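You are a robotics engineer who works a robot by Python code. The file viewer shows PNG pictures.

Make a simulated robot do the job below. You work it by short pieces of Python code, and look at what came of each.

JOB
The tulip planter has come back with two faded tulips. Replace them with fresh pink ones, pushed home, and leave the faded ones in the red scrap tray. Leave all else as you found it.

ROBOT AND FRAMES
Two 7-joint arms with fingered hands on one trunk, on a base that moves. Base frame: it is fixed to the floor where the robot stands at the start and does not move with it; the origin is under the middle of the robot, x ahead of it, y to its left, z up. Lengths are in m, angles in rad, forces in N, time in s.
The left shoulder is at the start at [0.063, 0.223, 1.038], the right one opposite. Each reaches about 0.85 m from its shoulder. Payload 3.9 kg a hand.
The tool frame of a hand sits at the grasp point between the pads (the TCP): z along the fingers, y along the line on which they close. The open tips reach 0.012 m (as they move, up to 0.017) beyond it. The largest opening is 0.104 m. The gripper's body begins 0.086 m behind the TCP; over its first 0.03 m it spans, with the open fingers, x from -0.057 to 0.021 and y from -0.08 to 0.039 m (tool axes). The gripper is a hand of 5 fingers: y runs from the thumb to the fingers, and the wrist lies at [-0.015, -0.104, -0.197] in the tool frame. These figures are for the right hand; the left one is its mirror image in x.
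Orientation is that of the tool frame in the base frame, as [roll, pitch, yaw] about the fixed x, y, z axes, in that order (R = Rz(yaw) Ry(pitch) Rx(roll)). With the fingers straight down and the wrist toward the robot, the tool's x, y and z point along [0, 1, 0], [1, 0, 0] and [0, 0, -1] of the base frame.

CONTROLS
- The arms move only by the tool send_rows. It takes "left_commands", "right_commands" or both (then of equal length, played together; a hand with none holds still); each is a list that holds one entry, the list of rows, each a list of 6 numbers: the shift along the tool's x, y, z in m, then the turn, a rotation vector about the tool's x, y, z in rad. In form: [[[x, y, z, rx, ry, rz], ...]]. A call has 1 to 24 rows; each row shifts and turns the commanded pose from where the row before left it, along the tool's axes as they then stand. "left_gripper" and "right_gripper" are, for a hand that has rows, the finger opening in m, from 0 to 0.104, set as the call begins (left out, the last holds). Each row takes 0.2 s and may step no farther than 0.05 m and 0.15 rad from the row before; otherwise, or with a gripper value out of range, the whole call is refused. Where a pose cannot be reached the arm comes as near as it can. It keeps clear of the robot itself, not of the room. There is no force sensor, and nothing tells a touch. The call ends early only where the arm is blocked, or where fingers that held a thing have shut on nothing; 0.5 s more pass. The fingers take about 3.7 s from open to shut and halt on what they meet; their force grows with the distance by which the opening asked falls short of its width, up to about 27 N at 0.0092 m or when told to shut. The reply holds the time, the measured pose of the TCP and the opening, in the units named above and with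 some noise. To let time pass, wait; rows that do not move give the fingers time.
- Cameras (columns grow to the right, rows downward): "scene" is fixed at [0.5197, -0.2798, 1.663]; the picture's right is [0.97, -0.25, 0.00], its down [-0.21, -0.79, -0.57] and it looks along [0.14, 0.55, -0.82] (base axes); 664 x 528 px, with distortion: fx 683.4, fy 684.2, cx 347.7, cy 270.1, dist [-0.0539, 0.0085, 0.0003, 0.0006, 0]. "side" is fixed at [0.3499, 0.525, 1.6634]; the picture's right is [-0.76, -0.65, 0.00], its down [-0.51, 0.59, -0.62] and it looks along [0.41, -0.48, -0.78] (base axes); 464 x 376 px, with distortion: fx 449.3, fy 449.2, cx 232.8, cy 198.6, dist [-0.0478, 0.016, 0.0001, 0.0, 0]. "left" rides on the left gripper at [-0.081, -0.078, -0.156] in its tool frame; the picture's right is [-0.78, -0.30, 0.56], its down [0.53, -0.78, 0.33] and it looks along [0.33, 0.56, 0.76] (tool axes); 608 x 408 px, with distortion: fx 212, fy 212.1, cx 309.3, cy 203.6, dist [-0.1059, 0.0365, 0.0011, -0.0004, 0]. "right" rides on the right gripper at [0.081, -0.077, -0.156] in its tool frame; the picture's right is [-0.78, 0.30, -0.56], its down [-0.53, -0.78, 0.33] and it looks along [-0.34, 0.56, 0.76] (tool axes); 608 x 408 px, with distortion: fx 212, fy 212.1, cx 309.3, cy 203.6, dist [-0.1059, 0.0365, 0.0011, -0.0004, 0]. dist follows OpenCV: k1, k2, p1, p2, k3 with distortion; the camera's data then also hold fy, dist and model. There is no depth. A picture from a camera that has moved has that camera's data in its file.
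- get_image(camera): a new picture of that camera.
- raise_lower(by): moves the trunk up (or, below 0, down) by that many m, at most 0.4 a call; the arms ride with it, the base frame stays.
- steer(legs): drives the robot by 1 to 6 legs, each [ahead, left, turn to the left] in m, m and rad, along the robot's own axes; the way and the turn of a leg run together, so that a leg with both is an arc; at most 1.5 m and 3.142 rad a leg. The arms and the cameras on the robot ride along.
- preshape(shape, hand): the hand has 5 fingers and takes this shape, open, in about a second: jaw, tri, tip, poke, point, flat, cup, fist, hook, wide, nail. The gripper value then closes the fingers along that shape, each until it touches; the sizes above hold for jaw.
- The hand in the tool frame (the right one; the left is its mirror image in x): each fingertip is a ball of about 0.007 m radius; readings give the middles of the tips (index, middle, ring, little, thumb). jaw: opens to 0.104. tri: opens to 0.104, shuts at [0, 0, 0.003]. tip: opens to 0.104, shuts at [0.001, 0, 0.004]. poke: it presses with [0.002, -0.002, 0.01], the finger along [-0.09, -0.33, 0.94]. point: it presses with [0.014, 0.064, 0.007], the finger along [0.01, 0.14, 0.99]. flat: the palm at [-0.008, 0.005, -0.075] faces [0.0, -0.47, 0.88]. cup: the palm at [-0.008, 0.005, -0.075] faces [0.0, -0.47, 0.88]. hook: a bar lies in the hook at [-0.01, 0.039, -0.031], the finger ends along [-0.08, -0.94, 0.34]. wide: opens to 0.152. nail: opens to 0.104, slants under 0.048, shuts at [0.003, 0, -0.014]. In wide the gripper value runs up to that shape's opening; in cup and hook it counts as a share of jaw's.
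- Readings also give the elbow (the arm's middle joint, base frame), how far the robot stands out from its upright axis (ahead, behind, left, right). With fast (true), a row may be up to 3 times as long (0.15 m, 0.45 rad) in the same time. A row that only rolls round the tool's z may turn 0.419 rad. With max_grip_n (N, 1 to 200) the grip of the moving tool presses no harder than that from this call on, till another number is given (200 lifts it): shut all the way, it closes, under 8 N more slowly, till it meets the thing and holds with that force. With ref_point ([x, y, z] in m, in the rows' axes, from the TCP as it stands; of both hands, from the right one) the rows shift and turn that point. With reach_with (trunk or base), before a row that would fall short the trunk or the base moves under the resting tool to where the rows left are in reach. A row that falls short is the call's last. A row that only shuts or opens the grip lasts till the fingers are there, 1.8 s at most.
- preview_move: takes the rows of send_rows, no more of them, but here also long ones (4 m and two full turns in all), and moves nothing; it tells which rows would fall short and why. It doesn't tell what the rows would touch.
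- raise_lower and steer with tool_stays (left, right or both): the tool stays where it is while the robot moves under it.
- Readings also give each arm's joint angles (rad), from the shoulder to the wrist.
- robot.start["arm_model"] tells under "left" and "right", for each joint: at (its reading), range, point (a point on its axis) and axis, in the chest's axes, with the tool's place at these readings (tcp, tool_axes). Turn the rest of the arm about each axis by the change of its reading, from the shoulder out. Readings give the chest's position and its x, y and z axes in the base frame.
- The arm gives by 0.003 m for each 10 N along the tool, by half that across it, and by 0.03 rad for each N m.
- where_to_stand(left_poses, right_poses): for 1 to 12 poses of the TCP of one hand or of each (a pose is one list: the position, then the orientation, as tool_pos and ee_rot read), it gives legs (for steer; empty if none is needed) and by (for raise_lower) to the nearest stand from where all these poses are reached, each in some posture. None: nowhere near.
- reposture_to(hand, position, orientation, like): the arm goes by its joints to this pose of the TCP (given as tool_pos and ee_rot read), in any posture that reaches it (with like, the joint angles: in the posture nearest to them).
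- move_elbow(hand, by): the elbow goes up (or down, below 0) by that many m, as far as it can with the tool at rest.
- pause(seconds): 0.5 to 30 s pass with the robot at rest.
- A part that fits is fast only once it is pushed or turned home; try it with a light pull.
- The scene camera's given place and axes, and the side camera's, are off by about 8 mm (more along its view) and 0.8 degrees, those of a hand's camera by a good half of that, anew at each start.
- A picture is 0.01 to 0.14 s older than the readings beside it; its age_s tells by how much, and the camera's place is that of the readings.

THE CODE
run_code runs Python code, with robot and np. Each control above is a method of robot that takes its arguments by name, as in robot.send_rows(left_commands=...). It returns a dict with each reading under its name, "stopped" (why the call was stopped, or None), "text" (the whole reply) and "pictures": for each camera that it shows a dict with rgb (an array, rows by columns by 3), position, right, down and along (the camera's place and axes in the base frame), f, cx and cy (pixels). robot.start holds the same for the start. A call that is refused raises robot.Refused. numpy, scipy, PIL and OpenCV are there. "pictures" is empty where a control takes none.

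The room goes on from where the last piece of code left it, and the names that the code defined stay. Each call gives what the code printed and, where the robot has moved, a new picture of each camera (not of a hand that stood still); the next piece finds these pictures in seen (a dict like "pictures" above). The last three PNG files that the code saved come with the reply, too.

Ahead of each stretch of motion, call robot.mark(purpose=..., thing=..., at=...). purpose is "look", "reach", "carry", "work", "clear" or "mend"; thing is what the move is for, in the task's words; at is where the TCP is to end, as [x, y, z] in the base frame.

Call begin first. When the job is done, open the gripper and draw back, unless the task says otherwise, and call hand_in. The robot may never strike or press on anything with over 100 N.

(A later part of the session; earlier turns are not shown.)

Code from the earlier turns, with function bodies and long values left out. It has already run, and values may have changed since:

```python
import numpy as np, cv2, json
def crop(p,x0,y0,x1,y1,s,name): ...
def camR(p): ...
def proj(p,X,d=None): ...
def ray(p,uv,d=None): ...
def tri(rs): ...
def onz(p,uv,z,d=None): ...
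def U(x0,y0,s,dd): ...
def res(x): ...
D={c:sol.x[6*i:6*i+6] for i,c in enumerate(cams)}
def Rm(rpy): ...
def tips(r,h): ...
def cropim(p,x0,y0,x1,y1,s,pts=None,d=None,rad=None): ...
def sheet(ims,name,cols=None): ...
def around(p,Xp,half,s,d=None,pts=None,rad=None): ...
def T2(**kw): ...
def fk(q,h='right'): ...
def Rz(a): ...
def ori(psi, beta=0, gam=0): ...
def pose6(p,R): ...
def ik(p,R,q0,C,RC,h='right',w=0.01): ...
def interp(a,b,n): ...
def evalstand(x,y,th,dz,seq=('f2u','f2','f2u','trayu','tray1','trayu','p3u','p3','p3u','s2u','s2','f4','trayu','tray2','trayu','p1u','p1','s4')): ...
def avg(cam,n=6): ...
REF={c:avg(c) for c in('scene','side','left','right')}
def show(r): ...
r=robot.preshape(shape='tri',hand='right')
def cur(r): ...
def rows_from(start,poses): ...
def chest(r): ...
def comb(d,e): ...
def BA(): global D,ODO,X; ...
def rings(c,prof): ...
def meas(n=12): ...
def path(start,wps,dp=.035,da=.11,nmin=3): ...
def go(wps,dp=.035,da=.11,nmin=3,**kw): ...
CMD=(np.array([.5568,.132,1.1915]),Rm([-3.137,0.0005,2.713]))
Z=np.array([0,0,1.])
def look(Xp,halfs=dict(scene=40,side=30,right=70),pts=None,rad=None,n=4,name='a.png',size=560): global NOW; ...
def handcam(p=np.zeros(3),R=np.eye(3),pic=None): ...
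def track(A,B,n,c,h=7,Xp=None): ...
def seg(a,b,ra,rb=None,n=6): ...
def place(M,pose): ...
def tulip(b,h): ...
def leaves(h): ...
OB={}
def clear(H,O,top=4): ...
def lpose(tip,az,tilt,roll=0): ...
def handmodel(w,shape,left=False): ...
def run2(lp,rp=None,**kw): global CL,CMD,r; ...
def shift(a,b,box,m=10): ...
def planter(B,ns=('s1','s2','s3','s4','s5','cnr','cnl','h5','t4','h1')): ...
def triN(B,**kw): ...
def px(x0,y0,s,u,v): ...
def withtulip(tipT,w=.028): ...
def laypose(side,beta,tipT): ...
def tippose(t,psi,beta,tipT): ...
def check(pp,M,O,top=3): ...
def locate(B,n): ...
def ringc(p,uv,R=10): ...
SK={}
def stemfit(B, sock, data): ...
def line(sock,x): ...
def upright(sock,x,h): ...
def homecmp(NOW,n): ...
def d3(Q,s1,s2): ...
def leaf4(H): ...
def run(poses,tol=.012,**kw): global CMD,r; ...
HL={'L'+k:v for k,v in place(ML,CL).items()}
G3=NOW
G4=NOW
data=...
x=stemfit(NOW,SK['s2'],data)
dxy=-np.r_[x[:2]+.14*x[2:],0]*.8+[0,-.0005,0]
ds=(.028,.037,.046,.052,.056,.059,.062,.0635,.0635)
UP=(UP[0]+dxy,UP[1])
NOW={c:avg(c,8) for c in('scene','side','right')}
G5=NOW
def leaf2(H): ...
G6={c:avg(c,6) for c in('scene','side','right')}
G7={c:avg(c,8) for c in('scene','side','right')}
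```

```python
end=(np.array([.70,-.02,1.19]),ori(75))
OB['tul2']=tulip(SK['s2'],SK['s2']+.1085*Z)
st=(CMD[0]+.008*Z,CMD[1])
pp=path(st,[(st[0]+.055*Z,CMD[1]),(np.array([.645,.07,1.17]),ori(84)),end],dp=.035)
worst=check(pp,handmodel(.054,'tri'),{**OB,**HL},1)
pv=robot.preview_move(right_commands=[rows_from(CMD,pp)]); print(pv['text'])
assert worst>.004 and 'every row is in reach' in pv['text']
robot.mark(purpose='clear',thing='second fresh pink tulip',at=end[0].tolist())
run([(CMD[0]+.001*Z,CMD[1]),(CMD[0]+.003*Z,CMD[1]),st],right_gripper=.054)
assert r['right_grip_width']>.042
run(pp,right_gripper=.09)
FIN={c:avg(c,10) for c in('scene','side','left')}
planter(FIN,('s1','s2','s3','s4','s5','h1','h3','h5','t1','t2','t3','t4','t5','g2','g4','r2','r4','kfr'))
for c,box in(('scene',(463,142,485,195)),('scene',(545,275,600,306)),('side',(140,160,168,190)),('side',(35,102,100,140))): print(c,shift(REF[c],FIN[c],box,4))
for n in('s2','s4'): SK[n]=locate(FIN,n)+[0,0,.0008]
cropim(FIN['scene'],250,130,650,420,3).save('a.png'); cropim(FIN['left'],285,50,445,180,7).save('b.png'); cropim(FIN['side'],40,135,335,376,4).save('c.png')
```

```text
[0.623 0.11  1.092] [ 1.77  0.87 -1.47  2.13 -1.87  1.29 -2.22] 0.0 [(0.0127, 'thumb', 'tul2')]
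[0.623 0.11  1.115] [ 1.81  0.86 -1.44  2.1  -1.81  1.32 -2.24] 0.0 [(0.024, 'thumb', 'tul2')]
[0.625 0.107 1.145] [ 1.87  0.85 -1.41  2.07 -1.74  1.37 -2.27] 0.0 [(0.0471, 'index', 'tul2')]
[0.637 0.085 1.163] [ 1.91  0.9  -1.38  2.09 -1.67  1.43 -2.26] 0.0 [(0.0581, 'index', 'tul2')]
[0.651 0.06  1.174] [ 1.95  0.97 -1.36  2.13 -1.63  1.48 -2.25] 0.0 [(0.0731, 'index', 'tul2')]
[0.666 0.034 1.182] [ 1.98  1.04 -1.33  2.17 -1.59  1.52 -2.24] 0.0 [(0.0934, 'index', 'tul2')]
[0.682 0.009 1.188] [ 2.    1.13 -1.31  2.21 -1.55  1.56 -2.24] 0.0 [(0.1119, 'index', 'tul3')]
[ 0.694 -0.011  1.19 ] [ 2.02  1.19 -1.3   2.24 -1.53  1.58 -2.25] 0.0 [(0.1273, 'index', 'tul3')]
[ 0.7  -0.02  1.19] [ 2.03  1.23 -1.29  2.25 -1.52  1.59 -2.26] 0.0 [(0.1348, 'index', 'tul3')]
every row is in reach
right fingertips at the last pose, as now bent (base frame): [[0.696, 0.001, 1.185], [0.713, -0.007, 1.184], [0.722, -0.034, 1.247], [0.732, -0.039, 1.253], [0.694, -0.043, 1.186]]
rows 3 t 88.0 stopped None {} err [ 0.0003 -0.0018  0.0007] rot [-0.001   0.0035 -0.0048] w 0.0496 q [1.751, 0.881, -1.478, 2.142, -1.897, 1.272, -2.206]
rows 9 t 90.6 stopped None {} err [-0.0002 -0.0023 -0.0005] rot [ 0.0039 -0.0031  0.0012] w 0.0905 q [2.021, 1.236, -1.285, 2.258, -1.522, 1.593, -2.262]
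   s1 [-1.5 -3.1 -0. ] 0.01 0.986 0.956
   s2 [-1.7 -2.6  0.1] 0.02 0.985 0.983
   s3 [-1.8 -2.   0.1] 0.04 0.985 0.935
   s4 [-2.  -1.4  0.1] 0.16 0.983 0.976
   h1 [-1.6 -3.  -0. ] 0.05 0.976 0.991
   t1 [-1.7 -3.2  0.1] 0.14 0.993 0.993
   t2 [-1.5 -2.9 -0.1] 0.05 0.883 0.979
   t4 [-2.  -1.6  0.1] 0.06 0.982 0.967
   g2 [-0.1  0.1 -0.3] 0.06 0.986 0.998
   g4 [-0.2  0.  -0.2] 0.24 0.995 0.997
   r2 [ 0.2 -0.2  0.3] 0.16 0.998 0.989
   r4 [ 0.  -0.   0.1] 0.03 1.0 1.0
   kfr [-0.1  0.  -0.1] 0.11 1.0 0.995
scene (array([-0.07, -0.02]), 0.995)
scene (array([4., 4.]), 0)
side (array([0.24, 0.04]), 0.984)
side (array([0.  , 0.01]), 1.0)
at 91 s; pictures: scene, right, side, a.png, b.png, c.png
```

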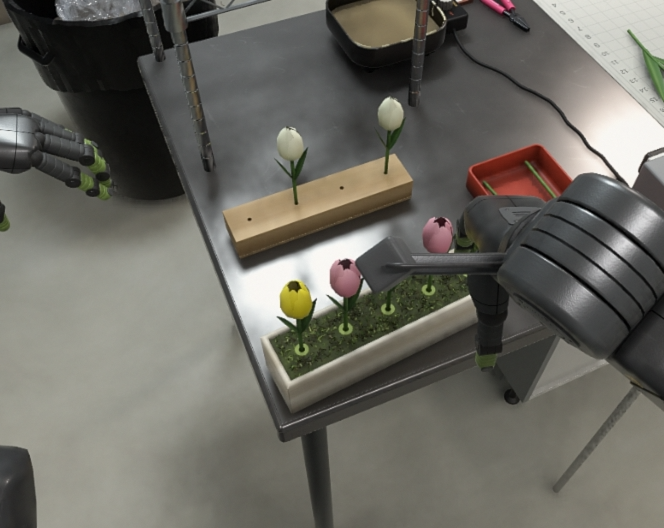

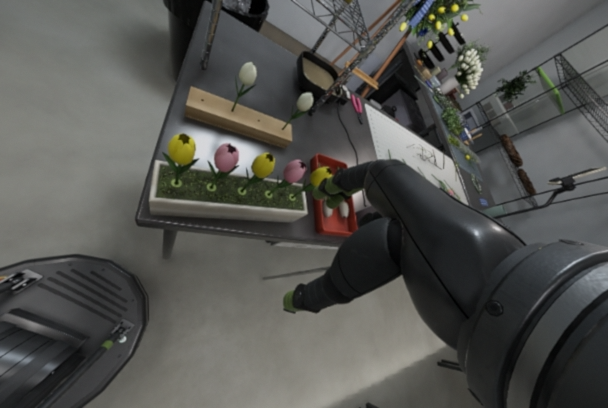

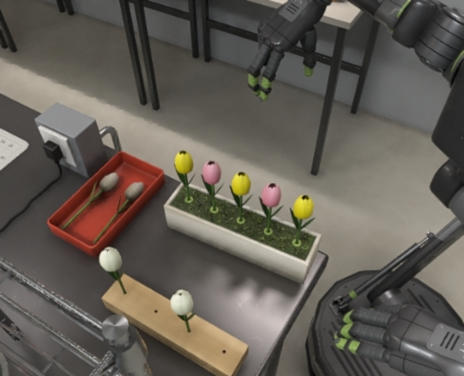

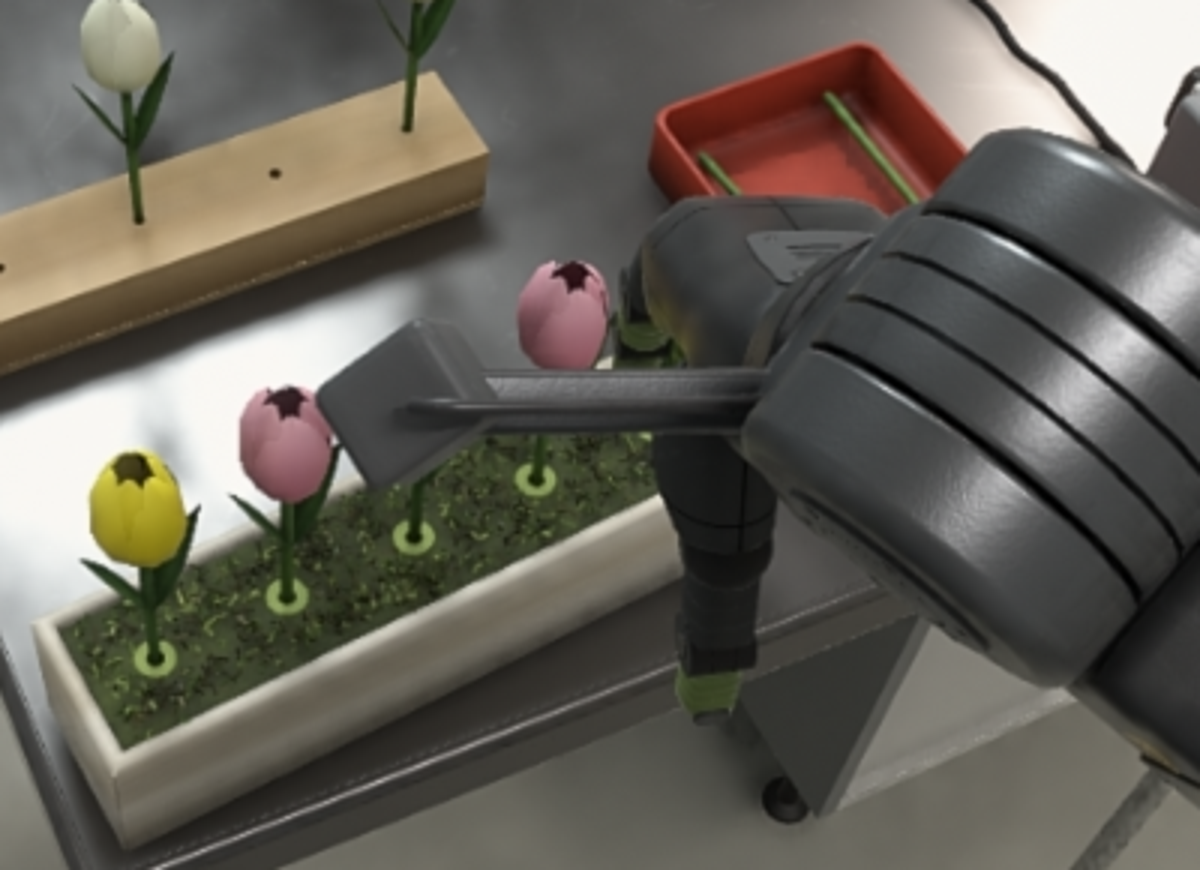

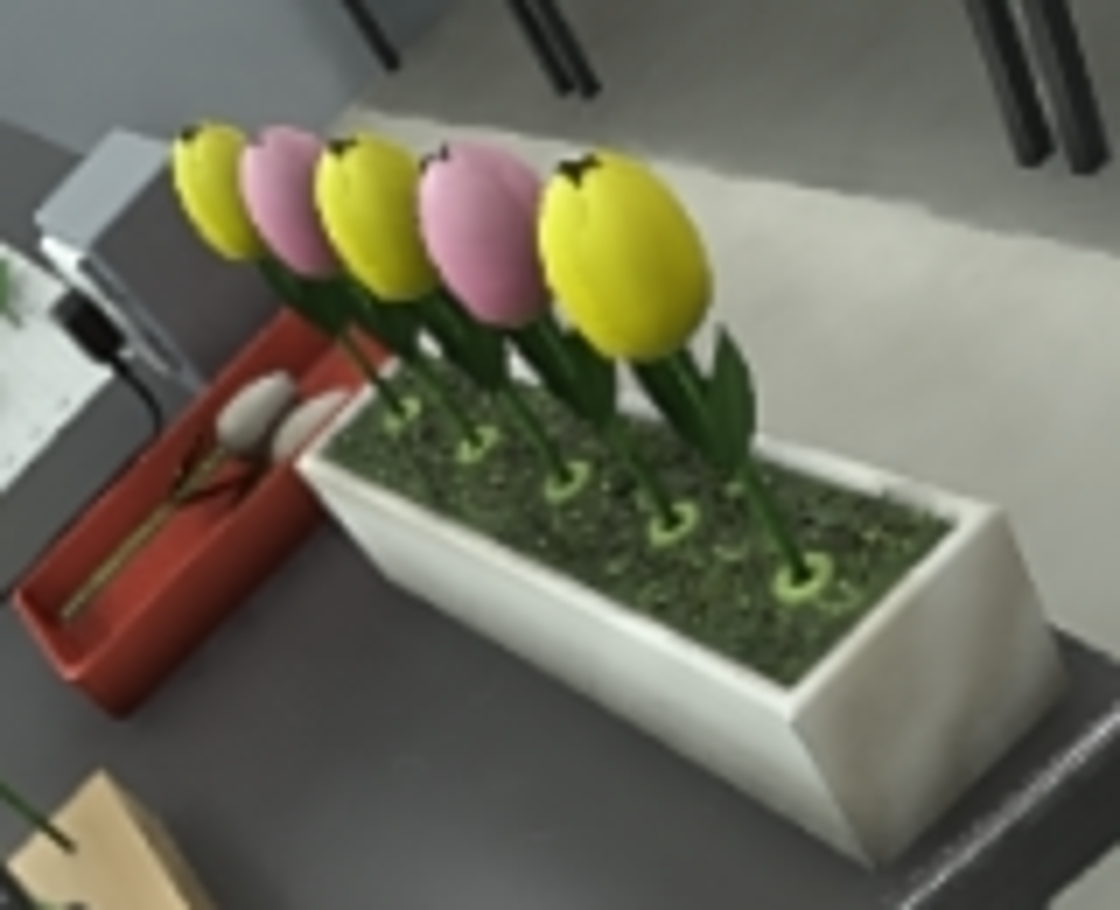

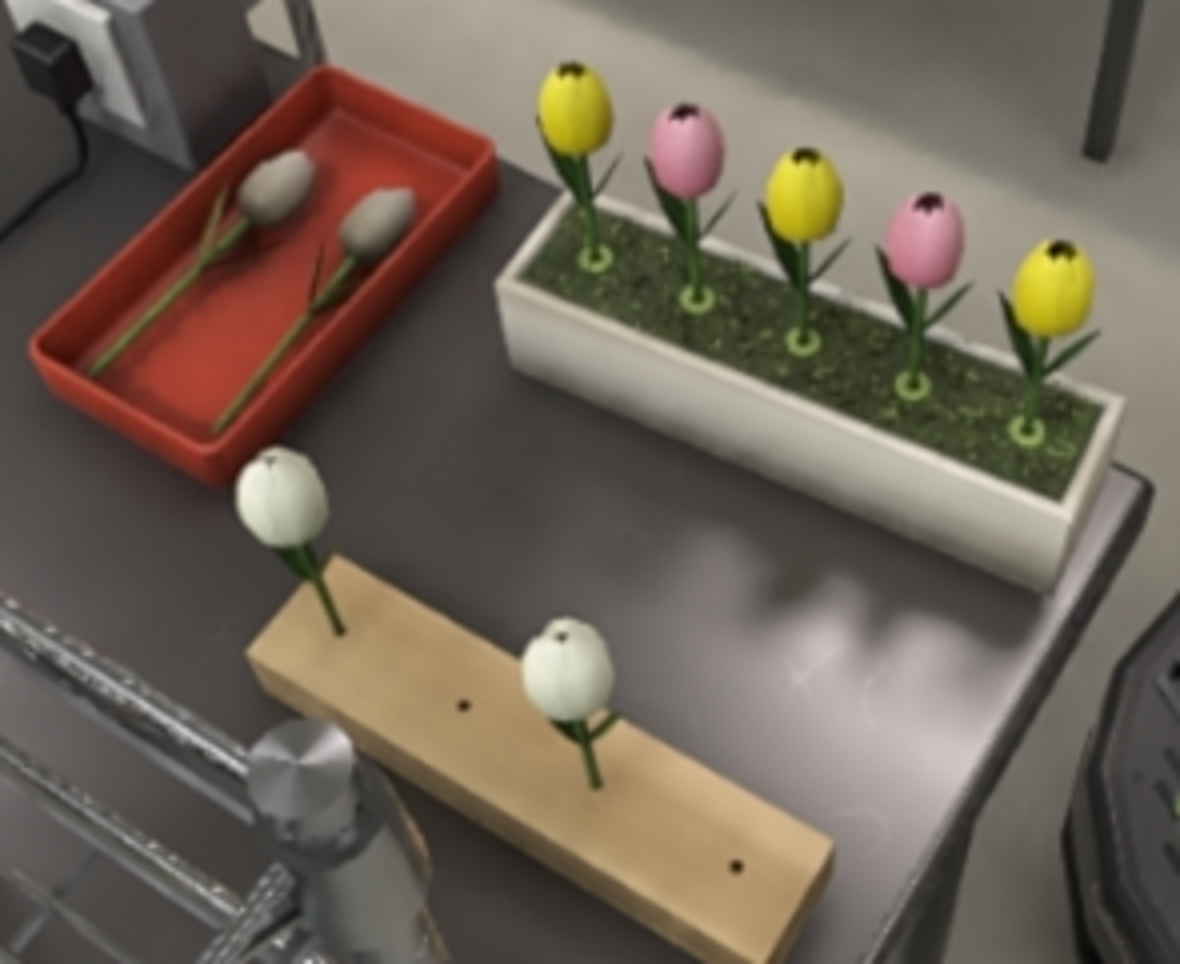

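Request:
hand_in()

```text
Handed in.
```

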